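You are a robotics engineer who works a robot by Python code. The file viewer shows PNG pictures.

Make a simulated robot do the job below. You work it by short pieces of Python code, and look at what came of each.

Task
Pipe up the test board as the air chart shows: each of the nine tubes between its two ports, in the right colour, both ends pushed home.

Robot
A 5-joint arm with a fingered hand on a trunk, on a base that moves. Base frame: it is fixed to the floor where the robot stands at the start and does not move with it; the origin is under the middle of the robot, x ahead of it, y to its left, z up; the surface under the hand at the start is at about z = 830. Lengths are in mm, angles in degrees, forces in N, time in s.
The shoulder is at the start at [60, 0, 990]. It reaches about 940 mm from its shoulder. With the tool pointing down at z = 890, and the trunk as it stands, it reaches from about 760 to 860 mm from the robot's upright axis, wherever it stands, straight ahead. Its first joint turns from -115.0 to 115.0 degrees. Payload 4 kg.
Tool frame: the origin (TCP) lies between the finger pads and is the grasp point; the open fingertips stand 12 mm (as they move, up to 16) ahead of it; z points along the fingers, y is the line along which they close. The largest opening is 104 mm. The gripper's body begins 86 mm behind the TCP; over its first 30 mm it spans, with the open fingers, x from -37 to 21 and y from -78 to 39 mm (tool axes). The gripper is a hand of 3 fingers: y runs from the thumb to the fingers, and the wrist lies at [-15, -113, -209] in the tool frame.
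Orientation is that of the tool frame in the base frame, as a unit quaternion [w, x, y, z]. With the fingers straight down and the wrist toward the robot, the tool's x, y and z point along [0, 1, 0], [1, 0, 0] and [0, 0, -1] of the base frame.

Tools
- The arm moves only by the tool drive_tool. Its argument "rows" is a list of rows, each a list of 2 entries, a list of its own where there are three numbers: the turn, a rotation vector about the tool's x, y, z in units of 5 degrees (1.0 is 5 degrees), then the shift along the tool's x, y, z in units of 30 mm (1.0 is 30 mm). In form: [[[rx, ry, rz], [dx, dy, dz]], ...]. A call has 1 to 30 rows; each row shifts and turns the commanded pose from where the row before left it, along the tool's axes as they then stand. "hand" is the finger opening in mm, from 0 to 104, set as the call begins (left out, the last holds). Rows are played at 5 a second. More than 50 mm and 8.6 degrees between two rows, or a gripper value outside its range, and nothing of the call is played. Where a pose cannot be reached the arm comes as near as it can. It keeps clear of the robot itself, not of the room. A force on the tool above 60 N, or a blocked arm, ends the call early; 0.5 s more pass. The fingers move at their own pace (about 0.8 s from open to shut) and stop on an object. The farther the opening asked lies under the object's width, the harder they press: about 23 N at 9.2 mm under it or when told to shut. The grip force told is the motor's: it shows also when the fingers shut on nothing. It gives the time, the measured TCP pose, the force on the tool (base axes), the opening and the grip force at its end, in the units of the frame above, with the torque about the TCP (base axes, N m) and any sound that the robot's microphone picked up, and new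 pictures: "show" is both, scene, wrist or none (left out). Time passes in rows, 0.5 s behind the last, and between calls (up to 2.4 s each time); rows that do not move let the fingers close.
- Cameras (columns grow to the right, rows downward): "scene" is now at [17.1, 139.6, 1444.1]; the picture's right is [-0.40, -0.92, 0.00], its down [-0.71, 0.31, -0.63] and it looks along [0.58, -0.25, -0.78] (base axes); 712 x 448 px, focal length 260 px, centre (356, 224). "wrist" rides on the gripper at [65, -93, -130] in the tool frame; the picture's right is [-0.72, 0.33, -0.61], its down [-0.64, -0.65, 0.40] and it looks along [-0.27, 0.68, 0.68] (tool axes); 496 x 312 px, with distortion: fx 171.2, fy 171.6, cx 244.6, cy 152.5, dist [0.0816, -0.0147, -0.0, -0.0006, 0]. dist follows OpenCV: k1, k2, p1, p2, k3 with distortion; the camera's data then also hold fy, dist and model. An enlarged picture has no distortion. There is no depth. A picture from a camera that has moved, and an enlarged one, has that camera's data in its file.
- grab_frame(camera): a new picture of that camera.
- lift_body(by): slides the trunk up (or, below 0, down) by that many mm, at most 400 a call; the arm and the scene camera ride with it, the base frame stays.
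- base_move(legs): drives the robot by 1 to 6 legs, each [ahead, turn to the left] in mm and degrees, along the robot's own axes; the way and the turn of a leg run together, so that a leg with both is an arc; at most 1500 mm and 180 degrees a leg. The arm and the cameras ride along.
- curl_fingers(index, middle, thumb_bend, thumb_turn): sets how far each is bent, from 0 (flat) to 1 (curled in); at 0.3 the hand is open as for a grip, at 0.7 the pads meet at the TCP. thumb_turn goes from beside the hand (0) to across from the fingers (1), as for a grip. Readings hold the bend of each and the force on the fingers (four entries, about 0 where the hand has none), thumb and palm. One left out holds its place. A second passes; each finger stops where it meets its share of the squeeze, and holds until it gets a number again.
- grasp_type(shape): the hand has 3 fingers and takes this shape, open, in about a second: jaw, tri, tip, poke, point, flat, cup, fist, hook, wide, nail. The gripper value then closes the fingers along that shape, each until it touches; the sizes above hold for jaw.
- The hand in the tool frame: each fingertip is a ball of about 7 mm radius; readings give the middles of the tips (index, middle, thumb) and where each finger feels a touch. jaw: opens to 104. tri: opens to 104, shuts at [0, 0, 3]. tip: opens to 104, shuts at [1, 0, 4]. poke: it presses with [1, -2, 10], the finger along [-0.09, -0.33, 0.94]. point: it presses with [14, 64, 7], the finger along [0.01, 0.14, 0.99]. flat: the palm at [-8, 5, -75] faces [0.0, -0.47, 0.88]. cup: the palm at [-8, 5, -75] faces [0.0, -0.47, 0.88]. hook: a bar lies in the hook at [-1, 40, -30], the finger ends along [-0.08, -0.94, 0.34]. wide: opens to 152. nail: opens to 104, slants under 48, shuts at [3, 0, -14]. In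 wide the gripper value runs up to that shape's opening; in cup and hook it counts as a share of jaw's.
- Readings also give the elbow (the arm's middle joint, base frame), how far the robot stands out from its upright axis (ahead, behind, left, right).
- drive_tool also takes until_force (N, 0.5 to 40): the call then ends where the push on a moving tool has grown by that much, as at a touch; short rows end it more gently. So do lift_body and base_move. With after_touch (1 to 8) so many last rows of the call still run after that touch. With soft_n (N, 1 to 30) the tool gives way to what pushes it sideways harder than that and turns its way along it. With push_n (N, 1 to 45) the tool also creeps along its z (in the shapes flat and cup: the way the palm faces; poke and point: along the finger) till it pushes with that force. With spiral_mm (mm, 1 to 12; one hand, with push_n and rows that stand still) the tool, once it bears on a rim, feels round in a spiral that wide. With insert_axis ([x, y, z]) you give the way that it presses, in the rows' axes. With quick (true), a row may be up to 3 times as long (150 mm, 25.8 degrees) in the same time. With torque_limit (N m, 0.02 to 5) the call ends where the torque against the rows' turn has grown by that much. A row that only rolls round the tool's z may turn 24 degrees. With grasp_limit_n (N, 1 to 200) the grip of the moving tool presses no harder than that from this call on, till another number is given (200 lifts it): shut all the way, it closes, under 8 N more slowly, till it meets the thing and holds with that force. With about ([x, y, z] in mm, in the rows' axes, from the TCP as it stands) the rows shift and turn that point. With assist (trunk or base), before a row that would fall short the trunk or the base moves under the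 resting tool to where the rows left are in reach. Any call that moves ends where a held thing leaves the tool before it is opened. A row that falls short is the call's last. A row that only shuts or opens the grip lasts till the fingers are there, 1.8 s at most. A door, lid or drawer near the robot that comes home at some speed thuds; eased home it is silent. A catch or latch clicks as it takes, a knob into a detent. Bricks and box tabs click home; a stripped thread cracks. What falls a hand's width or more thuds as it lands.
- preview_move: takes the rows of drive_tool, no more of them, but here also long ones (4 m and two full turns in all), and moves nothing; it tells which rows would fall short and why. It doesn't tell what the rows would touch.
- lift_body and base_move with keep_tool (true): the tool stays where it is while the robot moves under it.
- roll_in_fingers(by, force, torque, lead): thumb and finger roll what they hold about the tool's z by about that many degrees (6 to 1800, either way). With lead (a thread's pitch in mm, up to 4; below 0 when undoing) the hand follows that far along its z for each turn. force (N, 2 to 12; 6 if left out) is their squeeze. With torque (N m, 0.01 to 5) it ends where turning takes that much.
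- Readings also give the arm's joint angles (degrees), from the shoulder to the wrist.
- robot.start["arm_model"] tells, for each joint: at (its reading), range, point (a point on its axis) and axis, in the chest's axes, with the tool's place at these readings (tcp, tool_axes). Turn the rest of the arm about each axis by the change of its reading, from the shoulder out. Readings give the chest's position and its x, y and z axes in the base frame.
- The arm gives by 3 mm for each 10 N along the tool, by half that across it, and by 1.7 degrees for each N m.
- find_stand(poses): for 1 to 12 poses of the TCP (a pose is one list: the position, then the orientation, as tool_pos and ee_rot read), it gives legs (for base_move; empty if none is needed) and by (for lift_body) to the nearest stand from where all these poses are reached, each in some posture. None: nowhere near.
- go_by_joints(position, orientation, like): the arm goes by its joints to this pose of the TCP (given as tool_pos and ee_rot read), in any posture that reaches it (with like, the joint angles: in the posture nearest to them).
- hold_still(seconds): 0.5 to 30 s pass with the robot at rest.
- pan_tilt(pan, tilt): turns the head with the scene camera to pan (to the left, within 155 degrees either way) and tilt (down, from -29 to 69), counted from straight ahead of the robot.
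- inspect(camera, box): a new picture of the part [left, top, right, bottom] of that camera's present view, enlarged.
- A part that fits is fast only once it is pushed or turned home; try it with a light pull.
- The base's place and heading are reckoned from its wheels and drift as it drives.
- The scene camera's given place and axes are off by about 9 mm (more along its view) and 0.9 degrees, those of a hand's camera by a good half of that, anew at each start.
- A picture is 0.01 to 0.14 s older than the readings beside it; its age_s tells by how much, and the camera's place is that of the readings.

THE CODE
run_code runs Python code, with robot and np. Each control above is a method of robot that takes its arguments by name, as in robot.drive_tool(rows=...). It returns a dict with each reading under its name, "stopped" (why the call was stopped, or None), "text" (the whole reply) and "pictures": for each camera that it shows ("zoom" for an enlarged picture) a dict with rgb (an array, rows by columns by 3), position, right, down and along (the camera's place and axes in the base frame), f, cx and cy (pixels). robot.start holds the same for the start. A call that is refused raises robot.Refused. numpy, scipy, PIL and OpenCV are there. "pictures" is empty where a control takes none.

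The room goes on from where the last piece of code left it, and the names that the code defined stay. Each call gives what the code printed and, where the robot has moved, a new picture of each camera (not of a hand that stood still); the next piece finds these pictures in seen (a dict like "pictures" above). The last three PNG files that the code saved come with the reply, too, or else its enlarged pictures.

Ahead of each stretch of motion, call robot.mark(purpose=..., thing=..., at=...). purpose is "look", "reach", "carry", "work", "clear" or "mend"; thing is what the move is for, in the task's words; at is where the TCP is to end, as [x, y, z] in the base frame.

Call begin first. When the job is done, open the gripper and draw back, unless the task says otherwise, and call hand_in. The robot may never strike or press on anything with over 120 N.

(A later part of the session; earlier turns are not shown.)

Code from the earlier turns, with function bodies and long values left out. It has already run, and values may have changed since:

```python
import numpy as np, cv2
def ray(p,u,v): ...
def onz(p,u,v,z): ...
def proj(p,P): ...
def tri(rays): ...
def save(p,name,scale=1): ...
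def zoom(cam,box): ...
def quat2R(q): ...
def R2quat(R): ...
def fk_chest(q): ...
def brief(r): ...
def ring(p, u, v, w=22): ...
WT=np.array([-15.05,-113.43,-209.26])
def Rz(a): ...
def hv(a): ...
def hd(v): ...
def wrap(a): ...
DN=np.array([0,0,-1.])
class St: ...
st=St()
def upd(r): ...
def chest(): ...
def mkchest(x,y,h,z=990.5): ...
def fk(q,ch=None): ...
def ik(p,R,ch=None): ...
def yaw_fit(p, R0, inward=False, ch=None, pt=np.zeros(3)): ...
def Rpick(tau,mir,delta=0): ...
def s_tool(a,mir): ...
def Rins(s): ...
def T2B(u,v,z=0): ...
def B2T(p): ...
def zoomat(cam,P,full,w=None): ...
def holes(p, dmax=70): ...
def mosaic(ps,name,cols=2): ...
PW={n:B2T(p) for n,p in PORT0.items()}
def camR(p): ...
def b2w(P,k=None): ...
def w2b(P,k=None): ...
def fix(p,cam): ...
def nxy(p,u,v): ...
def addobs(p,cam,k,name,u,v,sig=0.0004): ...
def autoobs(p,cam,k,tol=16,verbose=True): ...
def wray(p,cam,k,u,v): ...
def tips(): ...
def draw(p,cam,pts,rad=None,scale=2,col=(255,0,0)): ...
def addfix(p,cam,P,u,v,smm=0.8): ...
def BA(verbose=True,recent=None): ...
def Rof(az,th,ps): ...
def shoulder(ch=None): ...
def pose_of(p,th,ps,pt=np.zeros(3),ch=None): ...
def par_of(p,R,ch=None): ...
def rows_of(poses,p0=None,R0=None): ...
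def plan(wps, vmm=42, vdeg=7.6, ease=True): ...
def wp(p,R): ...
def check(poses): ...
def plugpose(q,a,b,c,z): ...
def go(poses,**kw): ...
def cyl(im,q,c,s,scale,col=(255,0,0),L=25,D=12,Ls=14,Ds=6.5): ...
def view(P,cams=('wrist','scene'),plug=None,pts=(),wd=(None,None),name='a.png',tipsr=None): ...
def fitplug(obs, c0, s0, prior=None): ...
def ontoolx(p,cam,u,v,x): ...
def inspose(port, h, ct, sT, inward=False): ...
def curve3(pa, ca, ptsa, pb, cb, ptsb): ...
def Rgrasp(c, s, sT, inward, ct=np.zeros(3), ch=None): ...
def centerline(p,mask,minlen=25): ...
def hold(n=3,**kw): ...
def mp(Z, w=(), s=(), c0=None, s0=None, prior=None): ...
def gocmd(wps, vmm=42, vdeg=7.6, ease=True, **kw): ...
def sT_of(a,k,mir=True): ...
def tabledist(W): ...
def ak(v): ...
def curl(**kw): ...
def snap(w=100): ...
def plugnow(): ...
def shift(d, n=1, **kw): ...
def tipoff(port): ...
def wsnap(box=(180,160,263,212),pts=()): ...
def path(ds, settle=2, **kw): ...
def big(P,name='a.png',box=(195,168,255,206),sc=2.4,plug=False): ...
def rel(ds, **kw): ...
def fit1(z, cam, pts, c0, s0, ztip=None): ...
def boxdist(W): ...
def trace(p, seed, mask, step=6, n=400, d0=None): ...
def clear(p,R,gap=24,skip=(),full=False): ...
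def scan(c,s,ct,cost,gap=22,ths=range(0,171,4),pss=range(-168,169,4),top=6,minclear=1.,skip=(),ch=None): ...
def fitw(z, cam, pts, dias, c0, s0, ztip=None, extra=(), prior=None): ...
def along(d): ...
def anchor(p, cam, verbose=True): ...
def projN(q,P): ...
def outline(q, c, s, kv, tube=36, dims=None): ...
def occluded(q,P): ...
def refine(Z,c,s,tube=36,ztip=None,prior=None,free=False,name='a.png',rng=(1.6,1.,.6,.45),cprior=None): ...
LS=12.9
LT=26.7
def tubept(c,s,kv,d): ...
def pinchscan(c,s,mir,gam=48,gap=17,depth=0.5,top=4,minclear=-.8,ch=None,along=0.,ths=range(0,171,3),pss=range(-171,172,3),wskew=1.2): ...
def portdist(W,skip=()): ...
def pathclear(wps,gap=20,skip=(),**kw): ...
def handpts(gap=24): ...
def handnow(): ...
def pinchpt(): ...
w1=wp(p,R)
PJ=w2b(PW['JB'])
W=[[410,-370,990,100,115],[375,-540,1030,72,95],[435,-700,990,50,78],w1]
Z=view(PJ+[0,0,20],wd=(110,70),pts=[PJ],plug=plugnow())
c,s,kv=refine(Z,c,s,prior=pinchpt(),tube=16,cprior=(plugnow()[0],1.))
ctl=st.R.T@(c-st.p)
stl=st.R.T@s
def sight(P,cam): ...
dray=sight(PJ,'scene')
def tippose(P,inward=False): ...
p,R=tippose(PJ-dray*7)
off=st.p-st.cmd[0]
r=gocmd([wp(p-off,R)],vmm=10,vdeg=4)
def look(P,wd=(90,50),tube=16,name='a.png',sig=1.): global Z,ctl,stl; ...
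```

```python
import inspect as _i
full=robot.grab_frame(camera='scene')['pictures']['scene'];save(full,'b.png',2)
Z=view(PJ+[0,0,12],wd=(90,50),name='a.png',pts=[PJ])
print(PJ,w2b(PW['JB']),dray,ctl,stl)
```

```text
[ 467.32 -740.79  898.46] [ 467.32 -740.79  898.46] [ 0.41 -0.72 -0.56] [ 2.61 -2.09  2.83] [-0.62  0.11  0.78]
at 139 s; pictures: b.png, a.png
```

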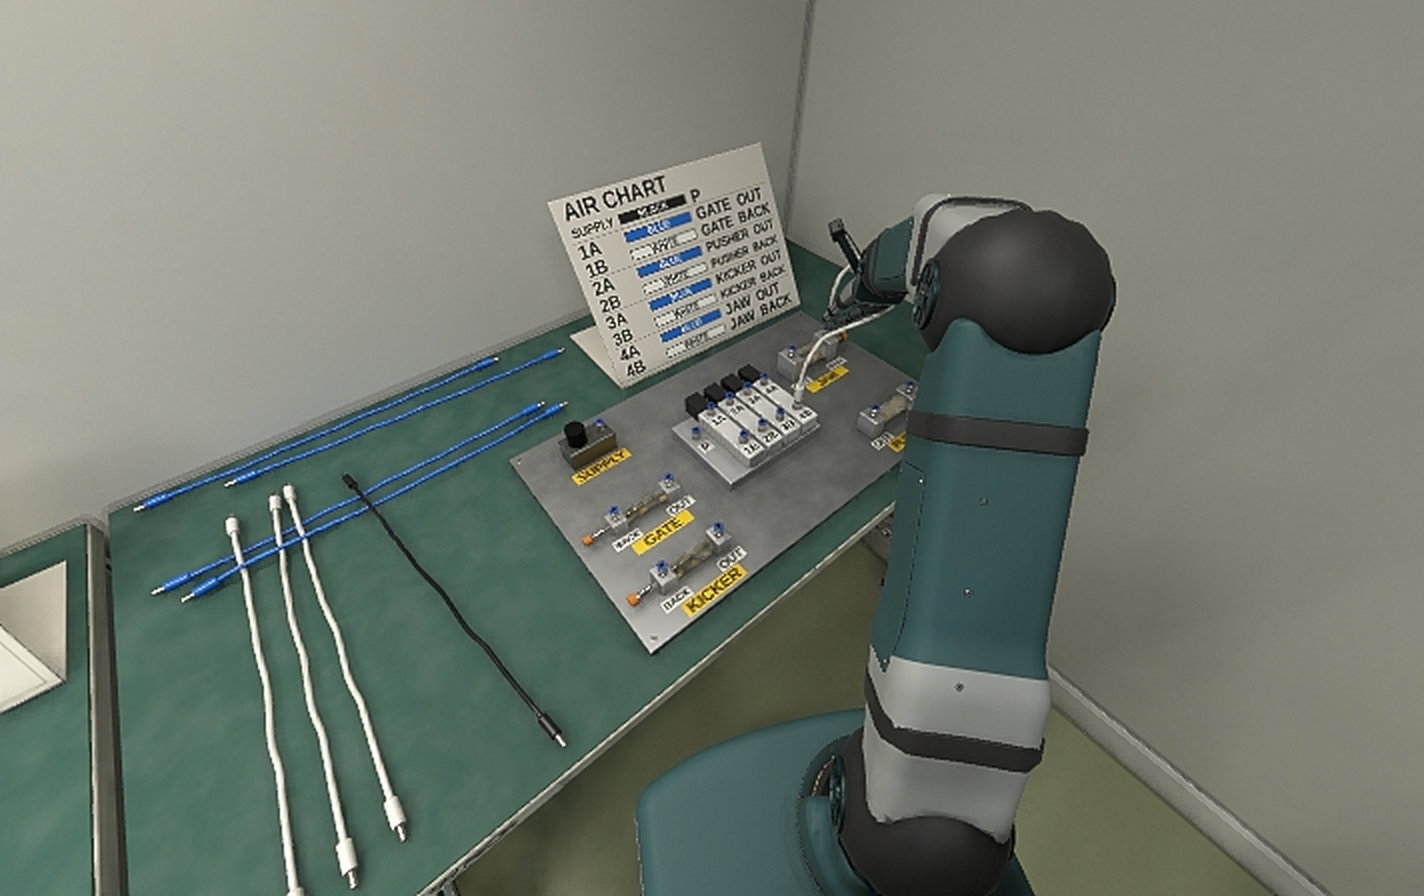

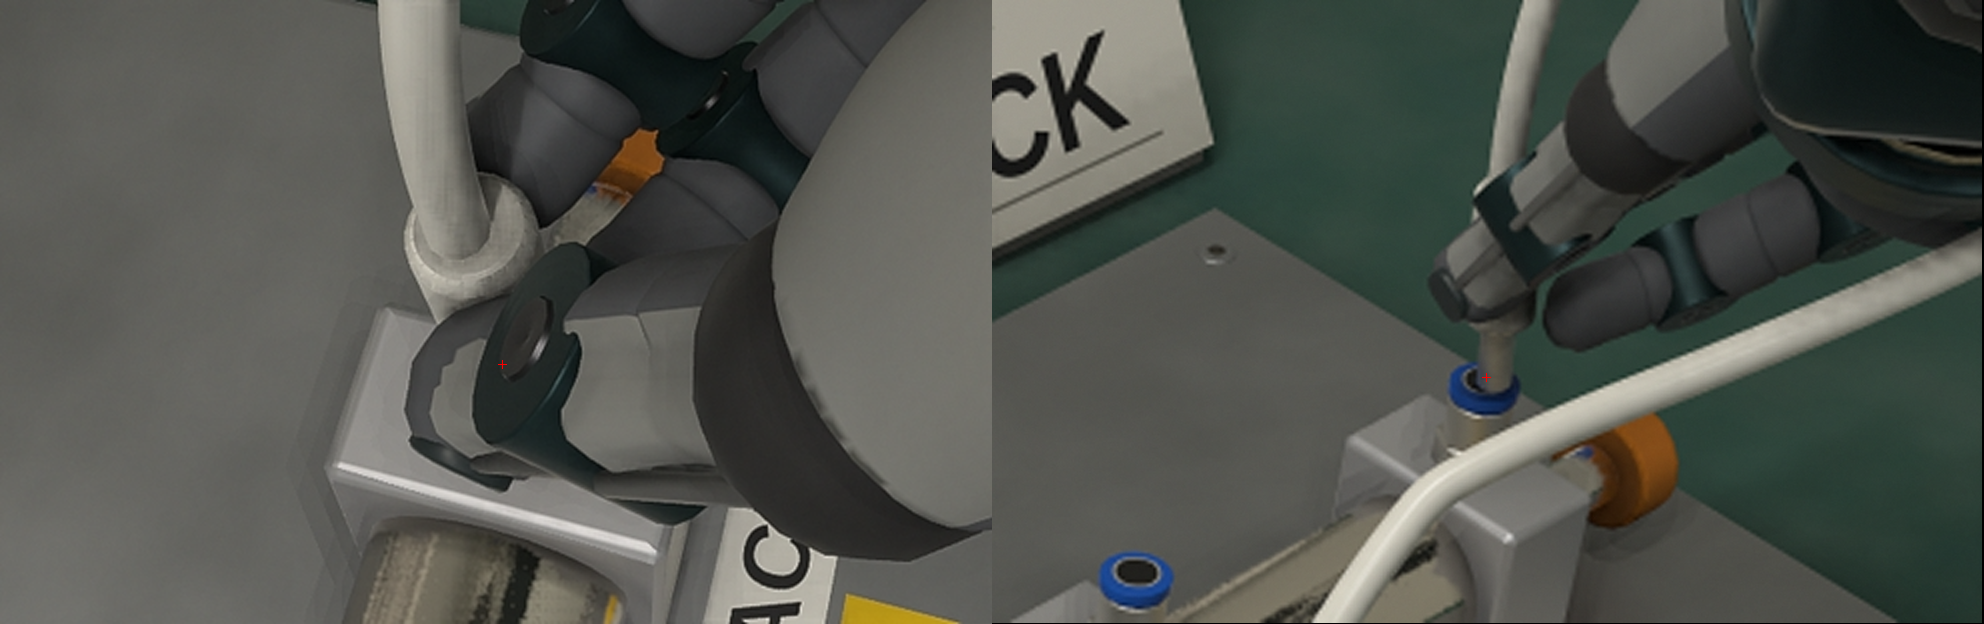

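```python
def sz(P,w=22,name='a.png',cam='scene',pts=()):
    full=robot.grab_frame(camera=cam)['pictures'][cam];z=zoomat(cam,P,fix(full,cam),w);q=fix(z,cam)
    sc=1.5 if cam=='scene' else 2.2
    save(draw(z,cam,list(pts),None,sc),name);o=proj(q,P)*sc
    print('px',o,'per mm x,y,z',[proj(q,P+np.array(d))*sc-o for d in np.eye(3)]);return z
z=sz(PJ+[0,0,5],w=20)
```

```text
px [538.54 351.05] per mm x,y,z [array([-5.69, -2.87]), array([-4.14,  2.89]), array([ 1.17, -5.89])]
at 141 s; pictures: a.png
```

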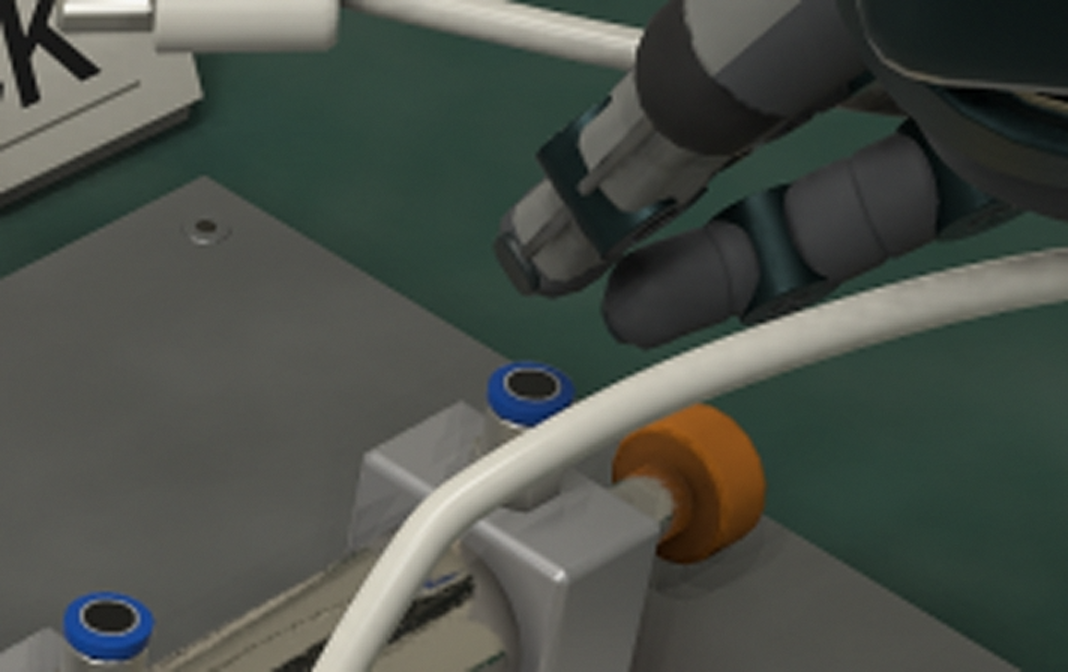

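```python
full=robot.grab_frame(camera='scene')['pictures']['scene'];fw=robot.grab_frame(camera='wrist')
print(fw['text'])
z=zoom('scene',[340,80,500,230]);save(z,'a.png',2);save(fw['pictures']['wrist'],'b.png',2)
```

```text
taken
at 142 s; pictures: a.png, b.png
```

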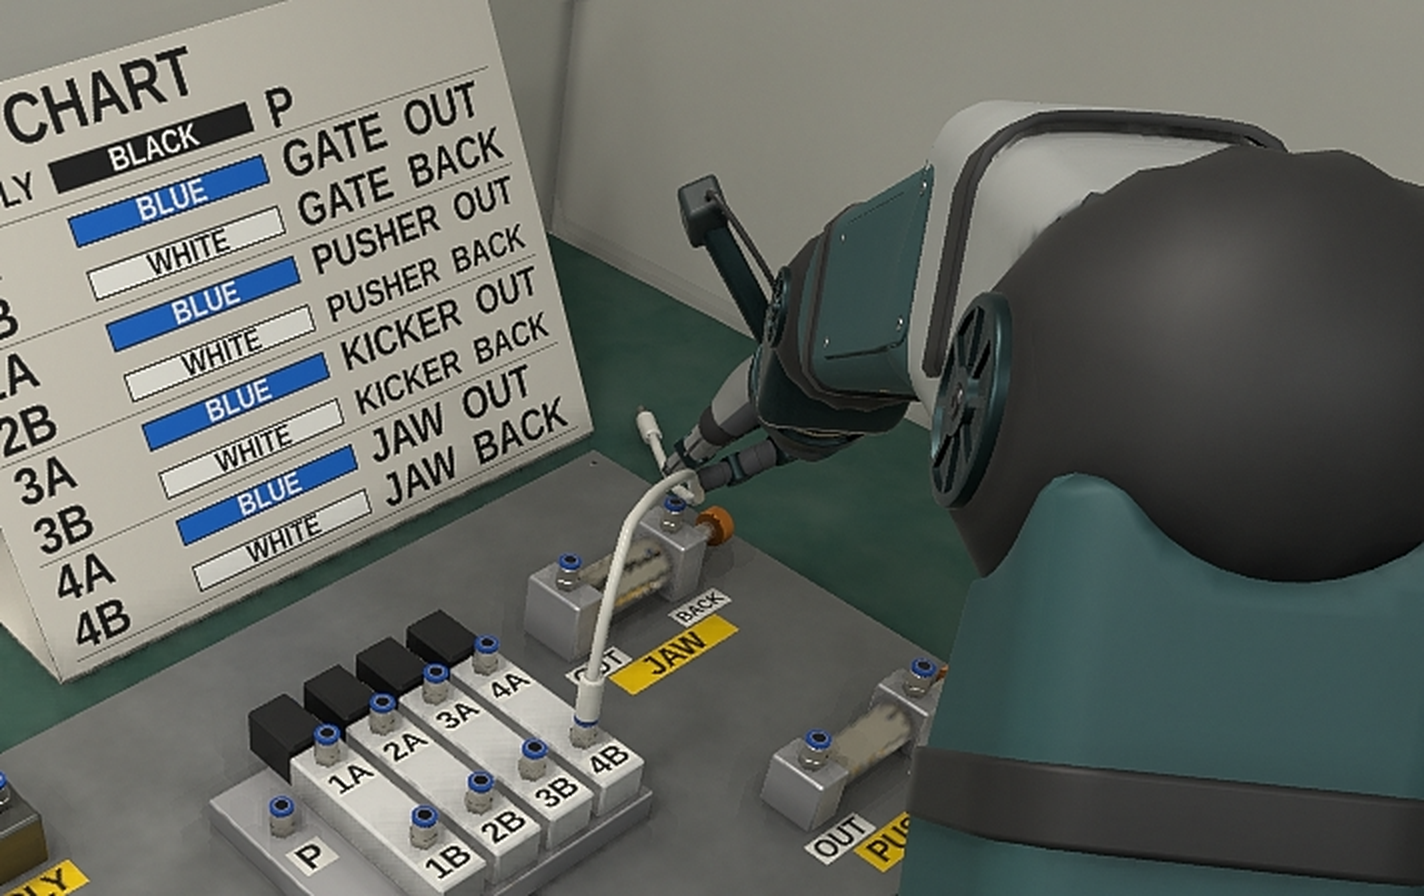

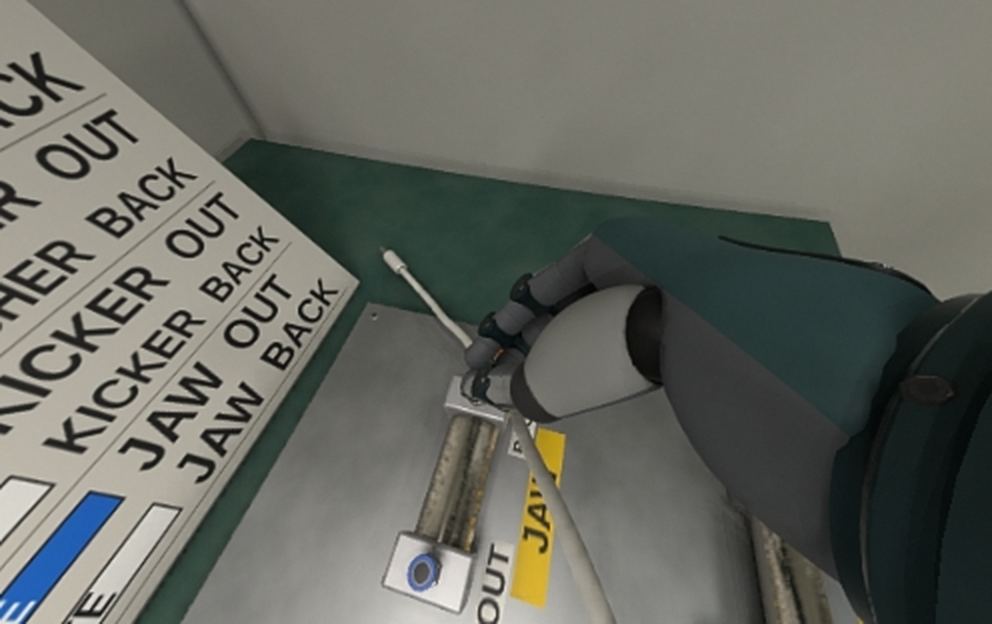

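```python
fw=robot.grab_frame(camera='wrist')['pictures']['wrist']
P=onz(fix(fw,'wrist'),197,130,840);print(P,b2w(P))
Z=view(P,wd=(70,50),name='a.png')
```

```text
[ 575.35 -876.01  840.  ] [ 672.68 -834.18  840.  ]
at 142 s; pictures: a.png
```

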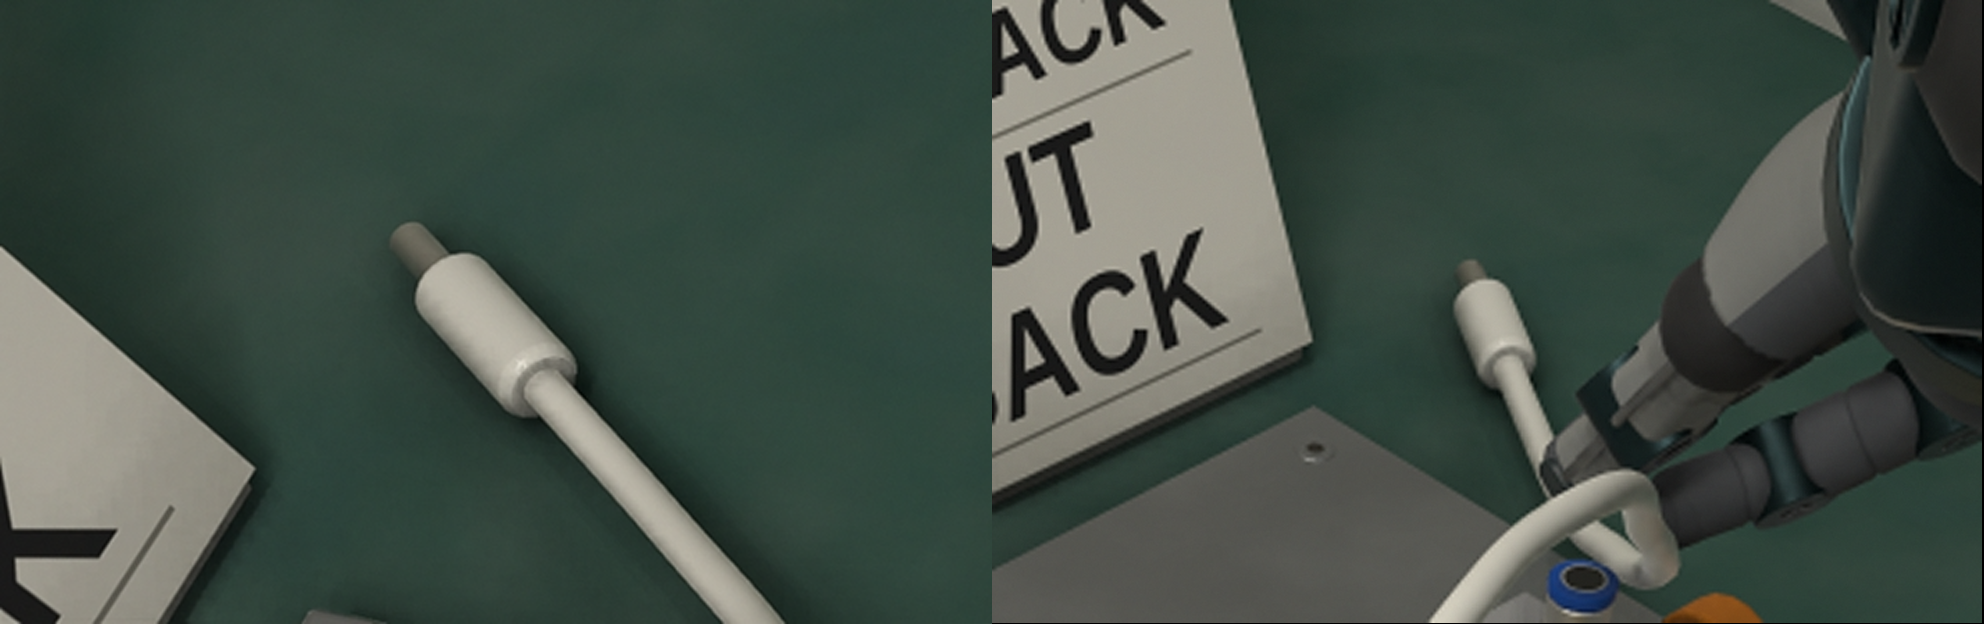

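```python
c,s=mp(Z,w=[(LT,409,238),(-LS,541,385)],s=[(LT,1467,270),(-LS,1509,364)],c0=P,s0=hv(-40))
c,s,kv=refine(Z,c,s,tube=36,name='a.png')
print(b2w(c),hd(c-shoulder()),np.linalg.norm((c-shoulder())[:2]),'tip',c+LT*s,kv)
for d in (0,20,40,60): print(d,tubept(c,s,kv,d))
```

```text
fit cost 1.2
c [ 574.22 -873.75  839.14] s [ 0.74 -0.67 -0.07] hd -42 pitch -4
cost 29 n [65, 63] c [ 575.   -875.49  836.88] hd -42 pitch -2 sd [0.14 0.19 0.16] [0.1 0.3] 
[ 672.29 -833.69  836.88] -50.43360096872471 874.0053577815332 tip [ 594.94 -893.21  835.76] [0. 0. 0.]
0 (array([ 565.37, -866.93,  837.43]), array([ 0.75, -0.66, -0.04]))
20 (array([ 550.6 , -853.5 ,  838.76]), array([ 0.73, -0.68, -0.09]))
40 (array([ 536.14, -839.78,  841.06]), array([ 0.71, -0.69, -0.14]))
60 (array([ 522.  , -825.76,  844.34]), array([ 0.69, -0.7 , -0.19]))
at 142 s; pictures: a.png
```

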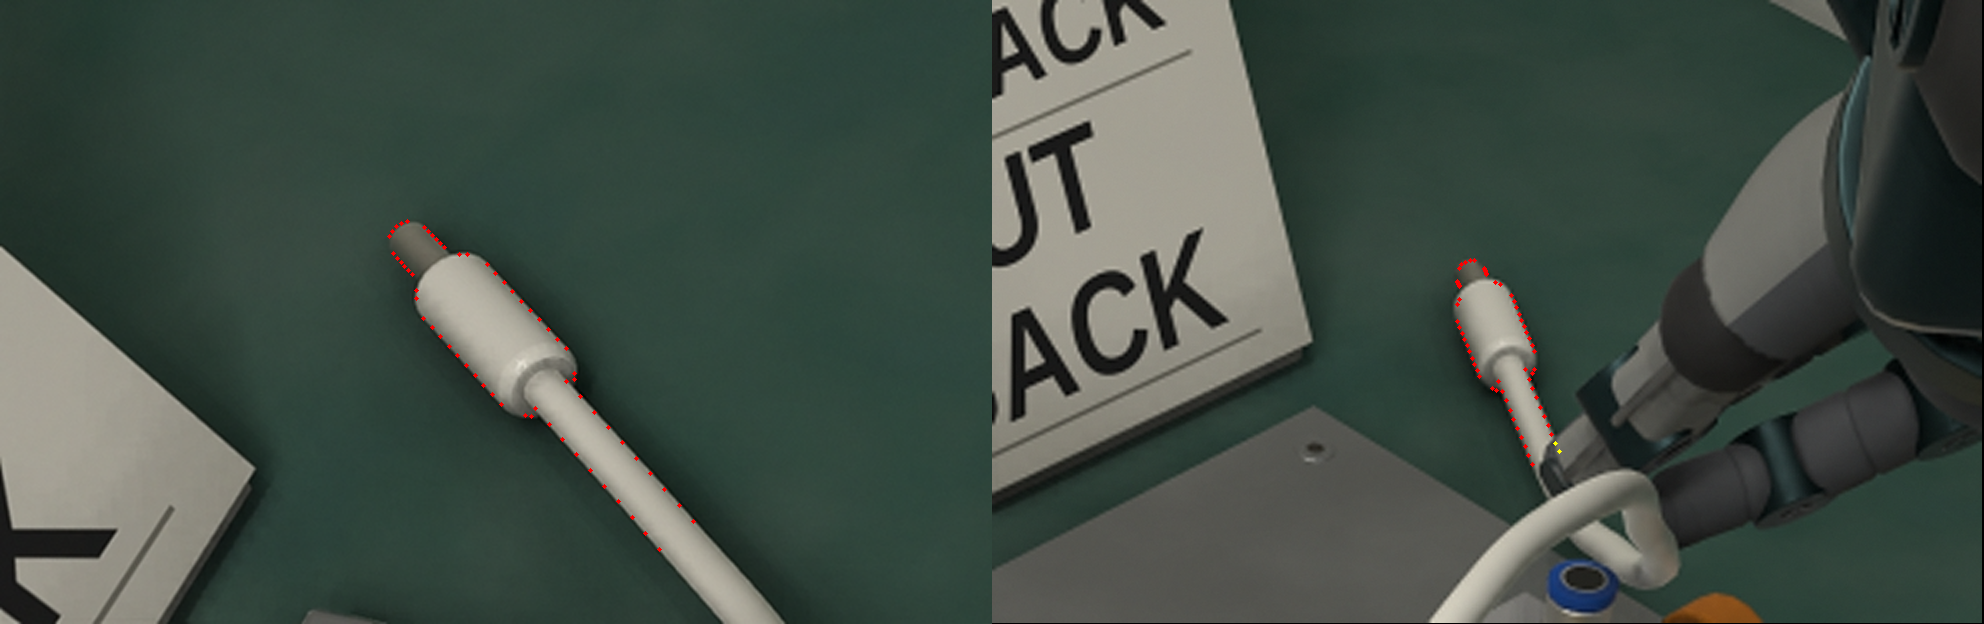

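```python
zs=zoom('scene',[385,130,455,215]);zw=zoom('wrist',[170,100,400,312])
mosaic([cv2.resize(zw['rgb'],None,fx=2,fy=2),cv2.resize(zs['rgb'],None,fx=2,fy=2)],'a.png');print(zw['rgb'].shape,zs['rgb'].shape)
```

```text
(312, 496, 3) (448, 712, 3)
at 142 s; pictures: none, as the robot has not moved
```

View a.png

```text
The path a.png is not an absolute path, it should start with `/`. Maybe you meant /a.png?
```

```python
mosaic([cv2.resize(zw['rgb'],None,fx=2,fy=2),cv2.resize(zs['rgb'],None,fx=1.39,fy=1.39)],'b.png')
```

```text
at 142 s; pictures: b.png
```

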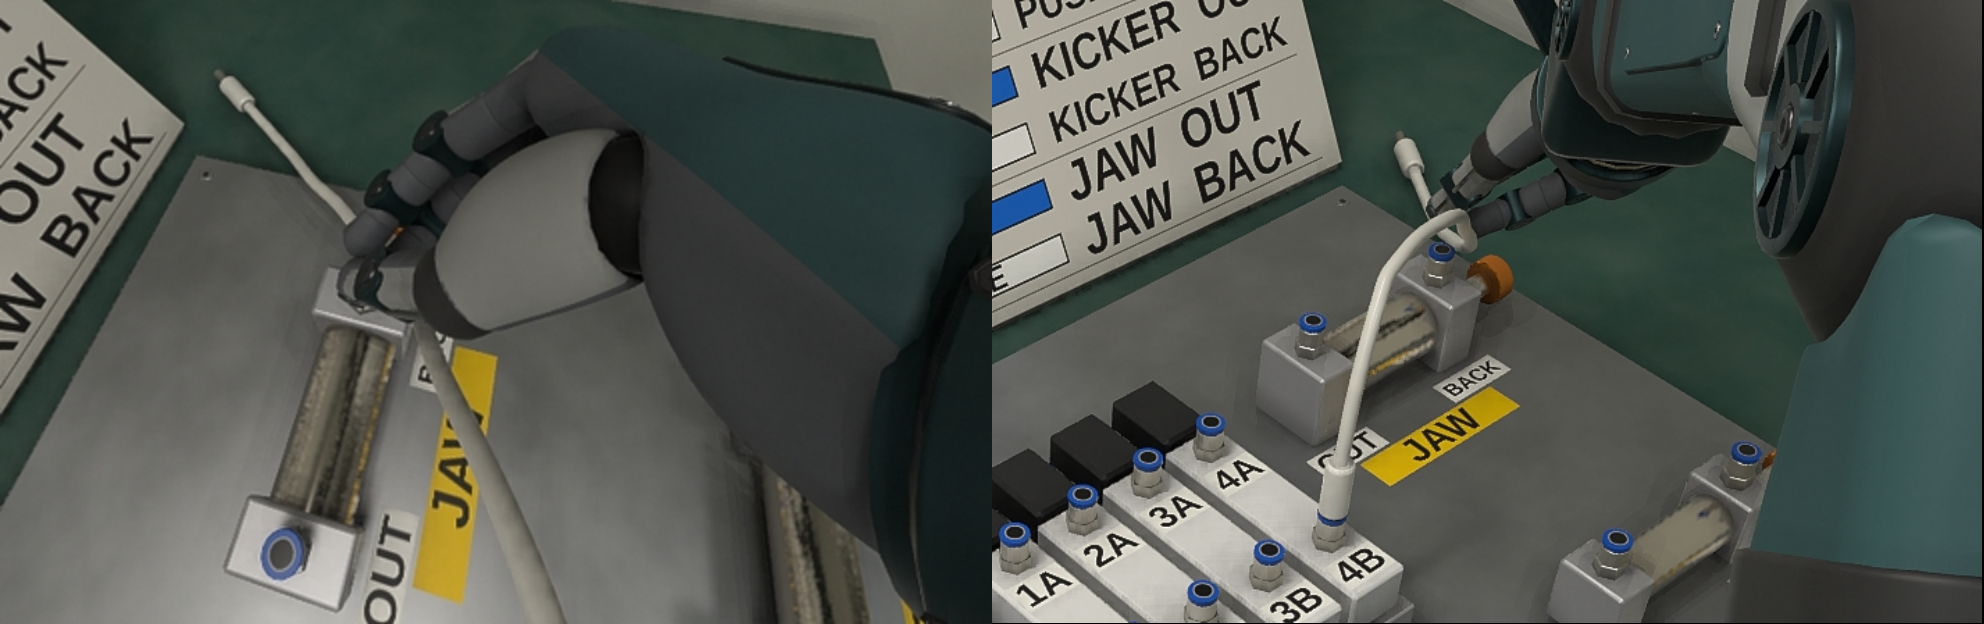

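```python
pw=[(545,620),(520,545),(490,480),(455,400),(425,335),(350,220),(315,183),(285,150),(255,112)]
ps_=[(1343,465),(1355,400),(1368,330),(1385,280),(1410,248),(1440,226),(1460,216),(1468,232),(1470,245),(1460,243),(1440,225),(1425,200),(1415,170)]
C=curve3(zw,'wrist',[(u/2,v/2) for u,v in pw],zs,'scene',[((u-992)/1.39,v/1.39) for u,v in ps_])
for x in C: print(x,b2w(x[:3]))
print('tips',[b2w(t) for t in tips()],'wrist',b2w(st.p+st.R@WT))
```

```text
[ 417.42 -659.01  978.01    0.04] [ 493.   -634.81  978.01]
[ 420.31 -668.44  971.95    0.04] [ 496.87 -643.89  971.95]
[ 424.96 -678.48  963.48    0.02] [ 502.53 -653.4   963.48]
[ 432.16 -695.51  948.41    0.01] [ 511.47 -669.58  948.41]
[ 441.06 -715.82  929.33    0.01] [ 522.44 -688.85  929.33]
[ 475.94 -765.82  899.84    0.02] [ 562.34 -734.94  899.84]
[ 502.95 -800.78  865.94    0.1 ] [ 592.84 -766.9   865.94]
[ 529.83 -830.62  847.27    0.  ] [ 622.69 -793.78  847.27]
[ 560.27 -864.13  835.47    0.03] [ 656.45 -823.93  835.47]
tips [array([ 549.94, -718.93,  930.68]), array([ 535.23, -715.69,  918.6 ]), array([ 544.64, -697.96,  928.86])] wrist [ 408.21 -619.67 1105.99]
at 142 s; pictures: none, as the robot has not moved
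```

```python
print(par_of(st.p,st.R))
G=C[2,:3];sG=(C[3,:3]-C[1,:3]);sG/=np.linalg.norm(sG);print(G,sG,hd(sG),np.degrees(np.arcsin(sG[2])))
res=scan(G,sG,np.array([-2,0,-22.]),lambda a,k,th,ps:(abs(a+75)*.5+abs(k)*.8+abs(ps-63)*.05) if a<0 else None,gap=50,top=5)
```

```text
(np.float64(47.7109684378803), np.float64(63.129160121496874))
[ 424.96 -678.48  963.48] [ 0.31 -0.72 -0.62] -66.35877453615612 -38.548154455554574
e 22.3 th 96 ps -100 a -48 k 1 (28.9, [-11.0, 43.0, -6.0]) [  14.   56.    0.   35.    0.   95. -100.]
e 22.9 th 96 ps -96 a -50 k 3 (28.4, [-11.0, 43.0, -6.0]) [ 14.  57.   0.  33.   0.  96. -96.]
e 23.6 th 96 ps -92 a -53 k 6 (27.7, [-11.0, 46.0, -14.0]) [ 14.  58.   0.  32.   0.  96. -92.]
e 24.2 th 96 ps -104 a -46 k -2 (29.6, [-11.0, 43.0, -6.0]) [  14.   55.    0.   36.    0.   94. -104.]
e 24.4 th 96 ps -88 a -55 k 8 (27.2, [-11.0, 46.0, -14.0]) [ 15.  58.   0.  31.   0.  97. -88.]
at 142 s; pictures: none, as the robot has not moved
```

```python
G=C[0,:3];sG=hv(-70)*np.cos(np.radians(29))+DN*np.sin(np.radians(29))
res=scan(G,sG,np.array([-2,0,-22.]),lambda a,k,th,ps:(abs(a-70)*.5+abs(k)*.8+abs(ps-63)*.05) if a>0 else None,gap=50,top=5)
p,R,th,ps=res[0]
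print([ (R.T@(x[:3]-p)).round() for x in C[:5]], R.T@(w2b(PW['4B'])+[0,0,26]-p))
print([ (st.R.T@(x[:3]-st.p)).round() for x in C[:6]])
```

```text
e 3.2 th 104 ps 120 a 70 k 0 (67.7, [0.0, -32.0, 3.0]) [ 17.  49.   0.  45.   0. 100. 120.]
e 5.5 th 100 ps 124 a 65 k 0 (68.7, [0.0, -32.0, 3.0]) [ 17.  45.   0.  53.   0.  93. 124.]
e 5.9 th 108 ps 116 a 75 k 1 (67.2, [0.0, -32.0, 3.0]) [ 17.  55.   0.  35.   0. 108. 116.]
e 6.2 th 104 ps 124 a 68 k -3 (67.1, [0.0, -32.0, 3.0]) [ 17.  49.   0.  45.   0. 100. 124.]
e 6.3 th 108 ps 120 a 73 k -2 (66.3, [0.0, -32.0, 3.0]) [ 17.  55.   0.  36.   0. 108. 120.]
[array([ -2.,  -0., -22.]), array([  9.,   1., -18.]), array([ 21.,   1., -11.]), array([42.,  3.,  0.]), array([67.,  5., 16.])] [-92.04  45.85  34.73]
[array([-23., -79., -59.]), array([-22., -69., -53.]), array([-21., -58., -44.]), array([-20., -40., -29.]), array([-20., -18.,  -9.]), array([ 2., 30., 33.])]
at 142 s; pictures: none, as the robot has not moved
```

```python
p,R,th,ps=res[1];pG,RG=p,R
pre=np.r_[p-R[:,2]*62,th,ps]
W=[np.r_[st.p+[-8,12,48],62,76],pre]
P=pathclear(W,gap=50)
robot.mark(purpose='mend',thing='white tube 4B - JAW BACK',at=p.tolist())
r=gocmd(W,hand=50)
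Z=view(G,wd=(250,120),name='a.png',pts=[x[:3] for x in C[:5]])
```

```text
n 12 all ok True qmin [20. 32.  0. 49.  0. 23. 66.] qmax [ 21.  42.   0.  86.   0.  99. 124.]
[26.6, 42.5, 54.8, 62.8, 71.2, 78.9, 87.8, 98.1, 109.5, 113.4, 107.8, 104.9]
t 145 stop None pos [ 398.5 -668.1 1013.2] err [ 1.12 -0.18  1.68] rot err 0.4 F [0.5, 0.3, 0.8] gap 47.9 grip 0.0
at 145 s; pictures: scene, wrist, a.png
```

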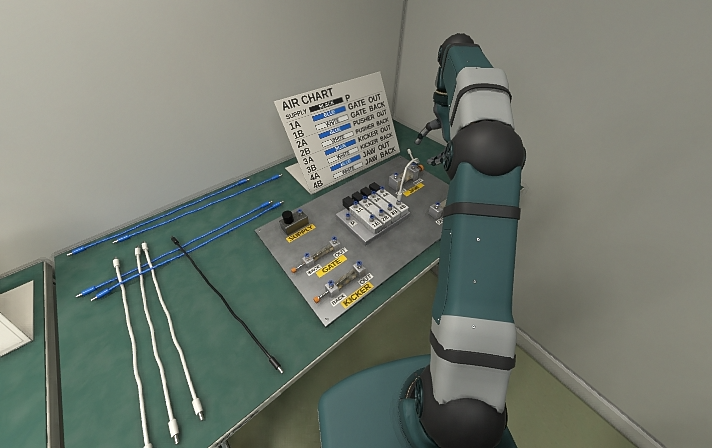

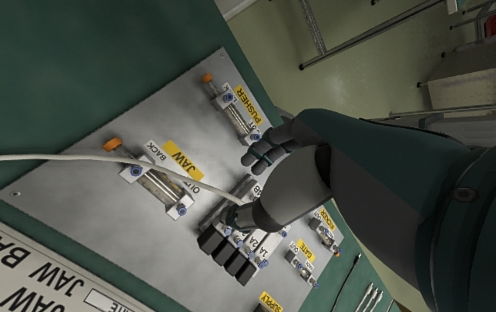

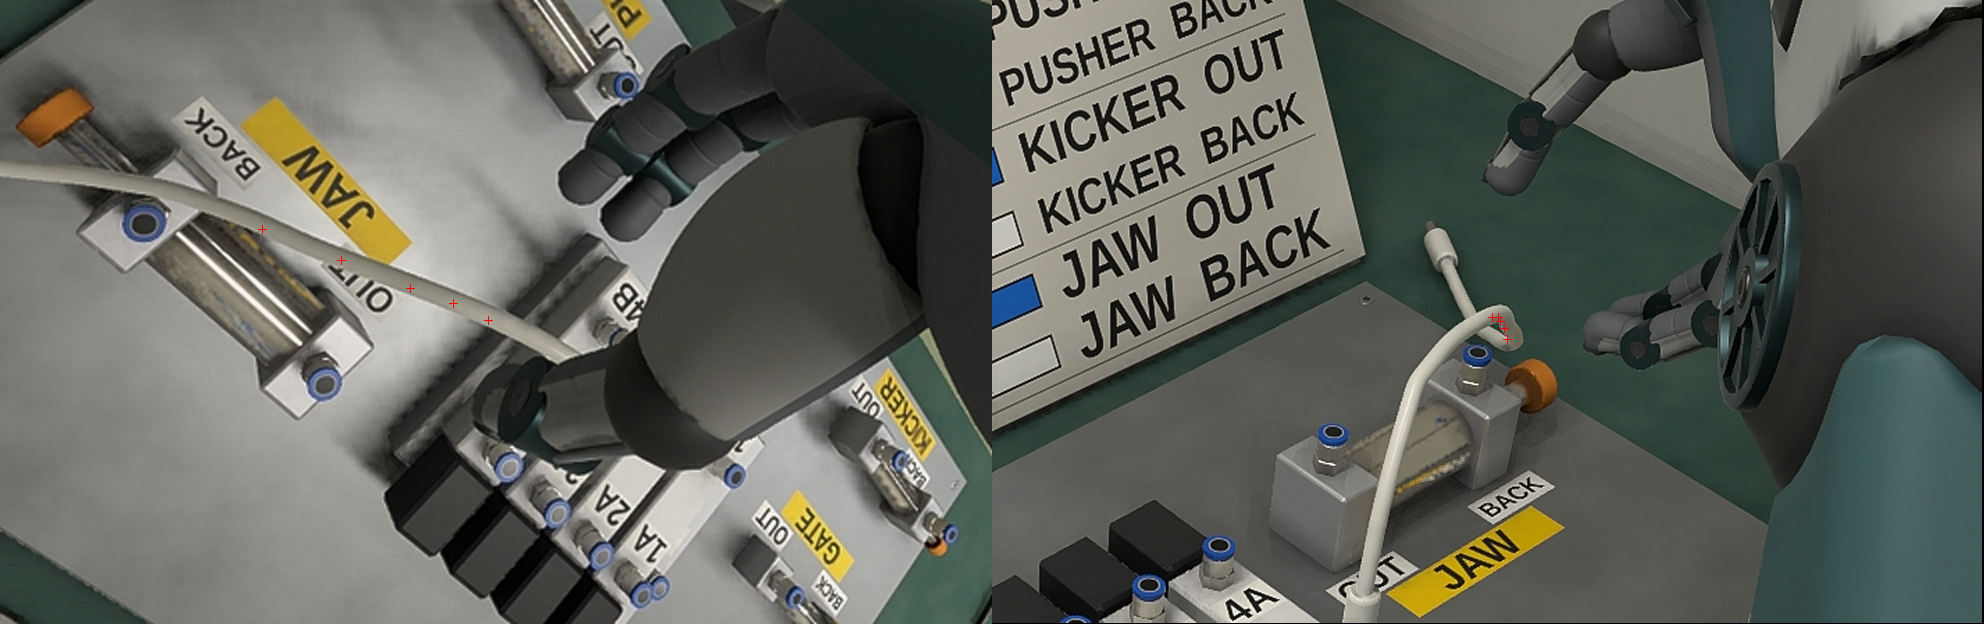

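```python
def wb(u,v,z,th,ps,pt=np.zeros(3)):
    p,R=pose_of(w2b(np.array([u,v,z],float)),th,ps,np.array(pt,float));return np.r_[p,th,ps]
RP=[-2,0,-22.]
WS=[wb(497,-700,1068,85,126,RP),wb(425,-810,1085,70,132,RP),wb(285,-800,1020,66,140,RP),wb(200,-755,885,66,142,RP)]
sv=st.cmd;st.cmd=(pG,RG);P=pathclear(WS,gap=2);st.cmd=sv
print([round(np.linalg.norm(p+R@RP-w2b(PW['4B'])-[0,0,26])) for p,R in P])
print(b2w(P[-1][0]+P[-1][1]@WT),P[-1][1])
```

```text
n 16 all ok True qmin [ 17.  20.   0.  36.   0.  22. 124.] qmax [ 47.  46.   0. 112.   0.  93. 142.]
[78.0, 110.0, 134.2, 146.3, 161.0, 176.8, 179.2, 169.8, 159.5, 151.2, 141.6, 119.7, 94.2, 69.9, 55.6, 51.9]
[133, 168, 205, 239, 269, 296, 316, 318, 319, 322, 326, 329, 331, 333, 336, 337]
[ 166.87 -648.14 1073.64] [[-0.68 -0.54  0.49]
 [-0.69  0.24 -0.69]
 [ 0.25 -0.81 -0.54]]
at 145 s; pictures: none, as the robot has not moved
```

```python
r=gocmd([wp(pG,RG)])
r=hold(2,hand=0,grasp_limit_n=6)
robot.mark(purpose='mend',thing='white tube 4B - JAW BACK',at=WS[-1][:3].tolist())
Z=view(G,wd=(250,120),name='b.png')
r=gocmd(WS[:2])
Z=view(st.p,wd=(300,200),name='a.png')
```

```text
t 146 stop None pos [ 427.6 -657.6  958.8] err [-1.14 -0.44 -0.33] rot err 0.4 F [-1.3, -0.9, -0.5] gap 47.9 grip 0.0
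t 148 None gap 0.0 grip 5.5 [0.0, 0.1, 0.0, 0.0, 0.0, 0.1] [[5.6, 4.0, 3.8], [-10.9, 4.5, 2.8], [-1.0, -3.1, 2.6]] None [0.16, -0.04, 0.1]
t 150 stop None pos [ 344.4 -836.4 1076.5] err [-1.67  0.16  4.47] rot err 0.5 F [0.6, 3.5, -1.3] gap 0.0 grip 6.0
at 150 s; pictures: scene, wrist, b.png, a.png
```

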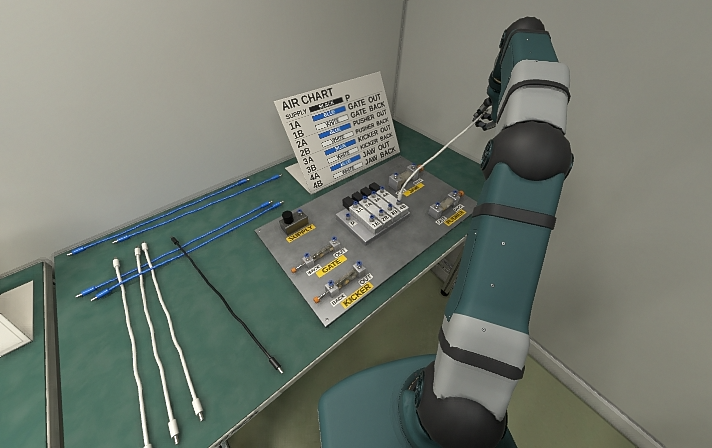

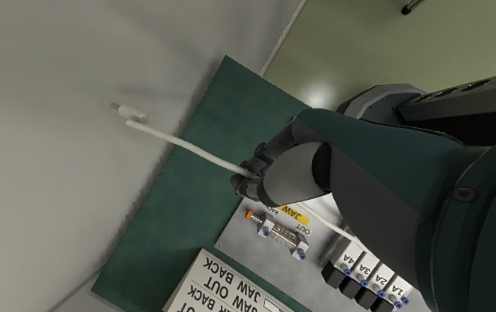

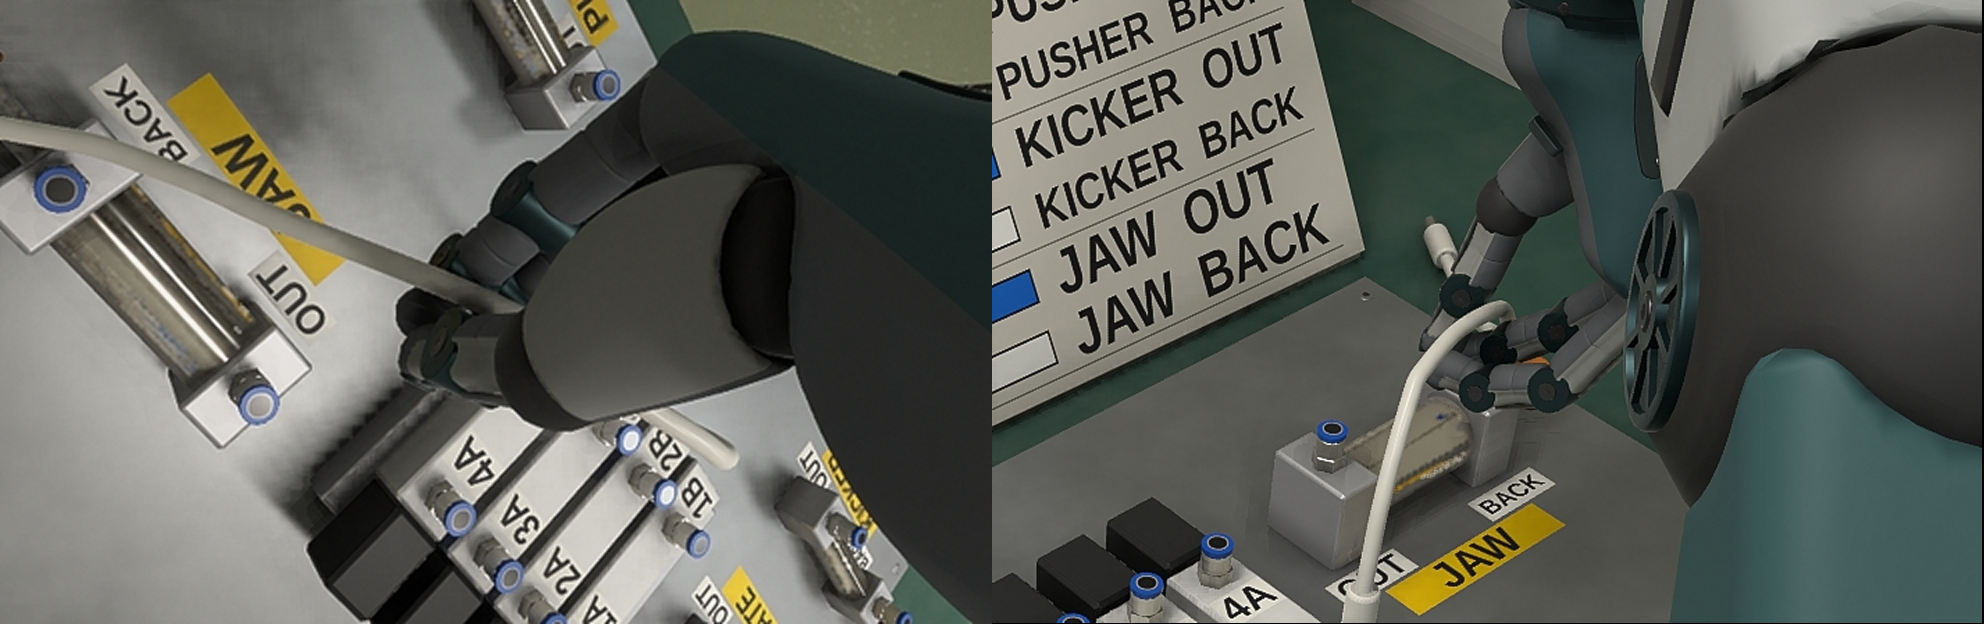

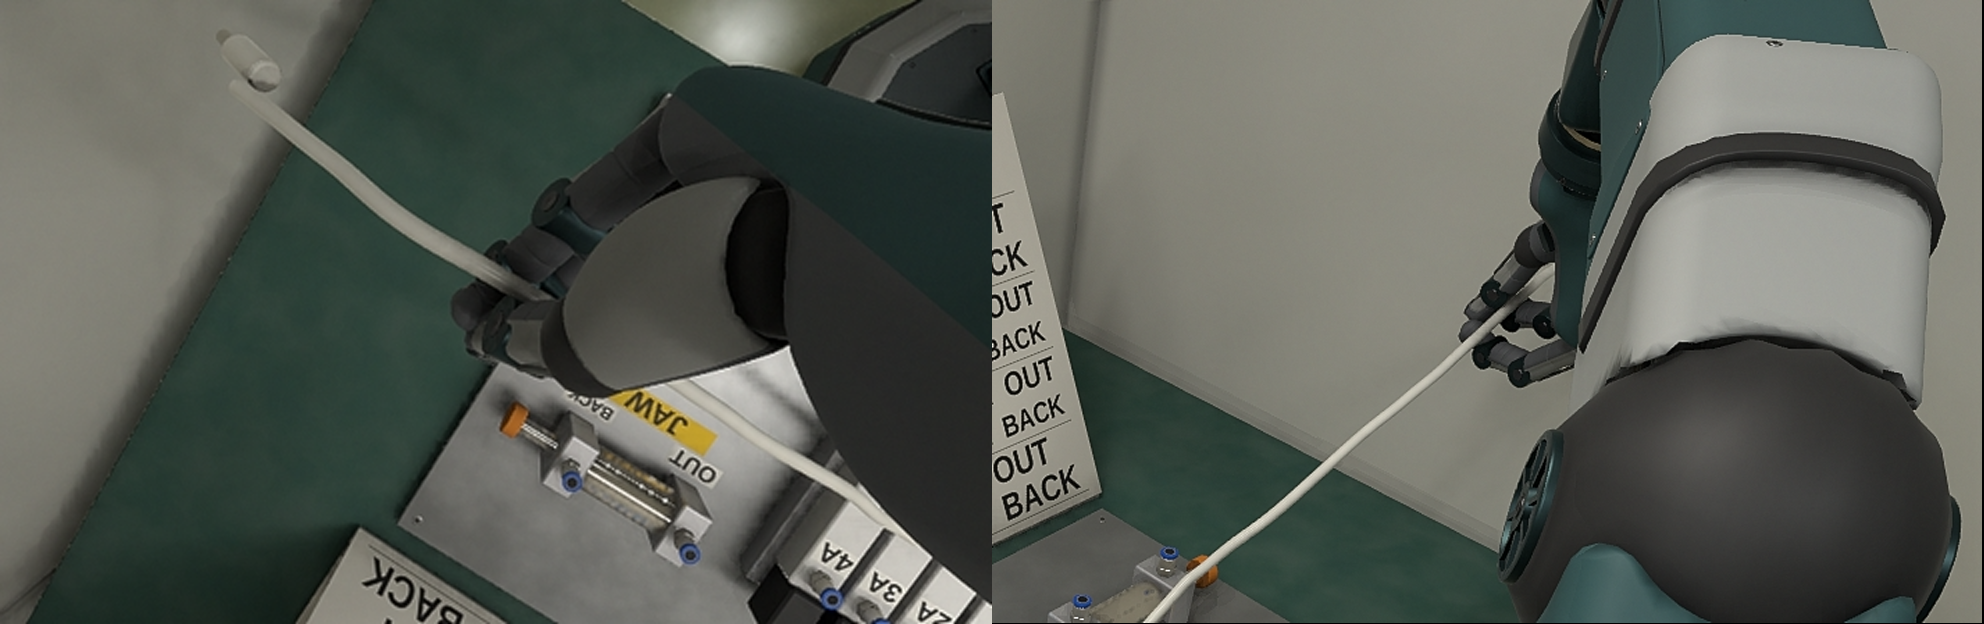

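```python
q=fix(Z['wrist'],'wrist')
for u,v in [(370,2),(200,320),(45,590),(640,8),(700,45)]: print(b2w(onz(q,u/2,v/2,832)))
print('cam',b2w(q['position']),'tcp',b2w(st.p))
o,d=ray(q,250/2,60/2)
dist=q['f']*11.9/(33/2);print(dist,b2w(o+d*dist/(d@q['along'])))
fs=seen['scene'];q=fix(fs,'scene')
for u,v in [(530,342),(600,390),(700,447)]: print('floor line',b2w(onz(q,u,v+8,0)))
```

```text
[ 356.32 -991.05  832.  ]
[ 622.98 -986.3   832.  ]
[ 883.95 -989.18  832.  ]
[ 264.74 -826.6   832.  ]
[ 265.07 -778.17  832.  ]
cam [ 393.01 -834.3  1247.13] tcp [ 438.87 -818.85 1076.5 ]
209.72848484848487 [ 414.38 -940.62 1038.84]
floor line [ -155.87 -1032.       0.  ]
floor line [ -462.43 -1077.91     0.  ]
floor line [ -797.29 -1175.08     0.  ]
at 150 s; pictures: none, as the robot has not moved
```

```python
r=gocmd(WS[2:])
Z=view(st.p,wd=(400,200),name='a.png')
```

```text
t 155 stop None pos [ 123.1 -764.2  873.3] err [ 0.18  0.27 -0.39] rot err 0.4 F [5.7, 4.7, 1.2] gap 0.0 grip 6.1
at 155 s; pictures: scene, wrist, a.png
```

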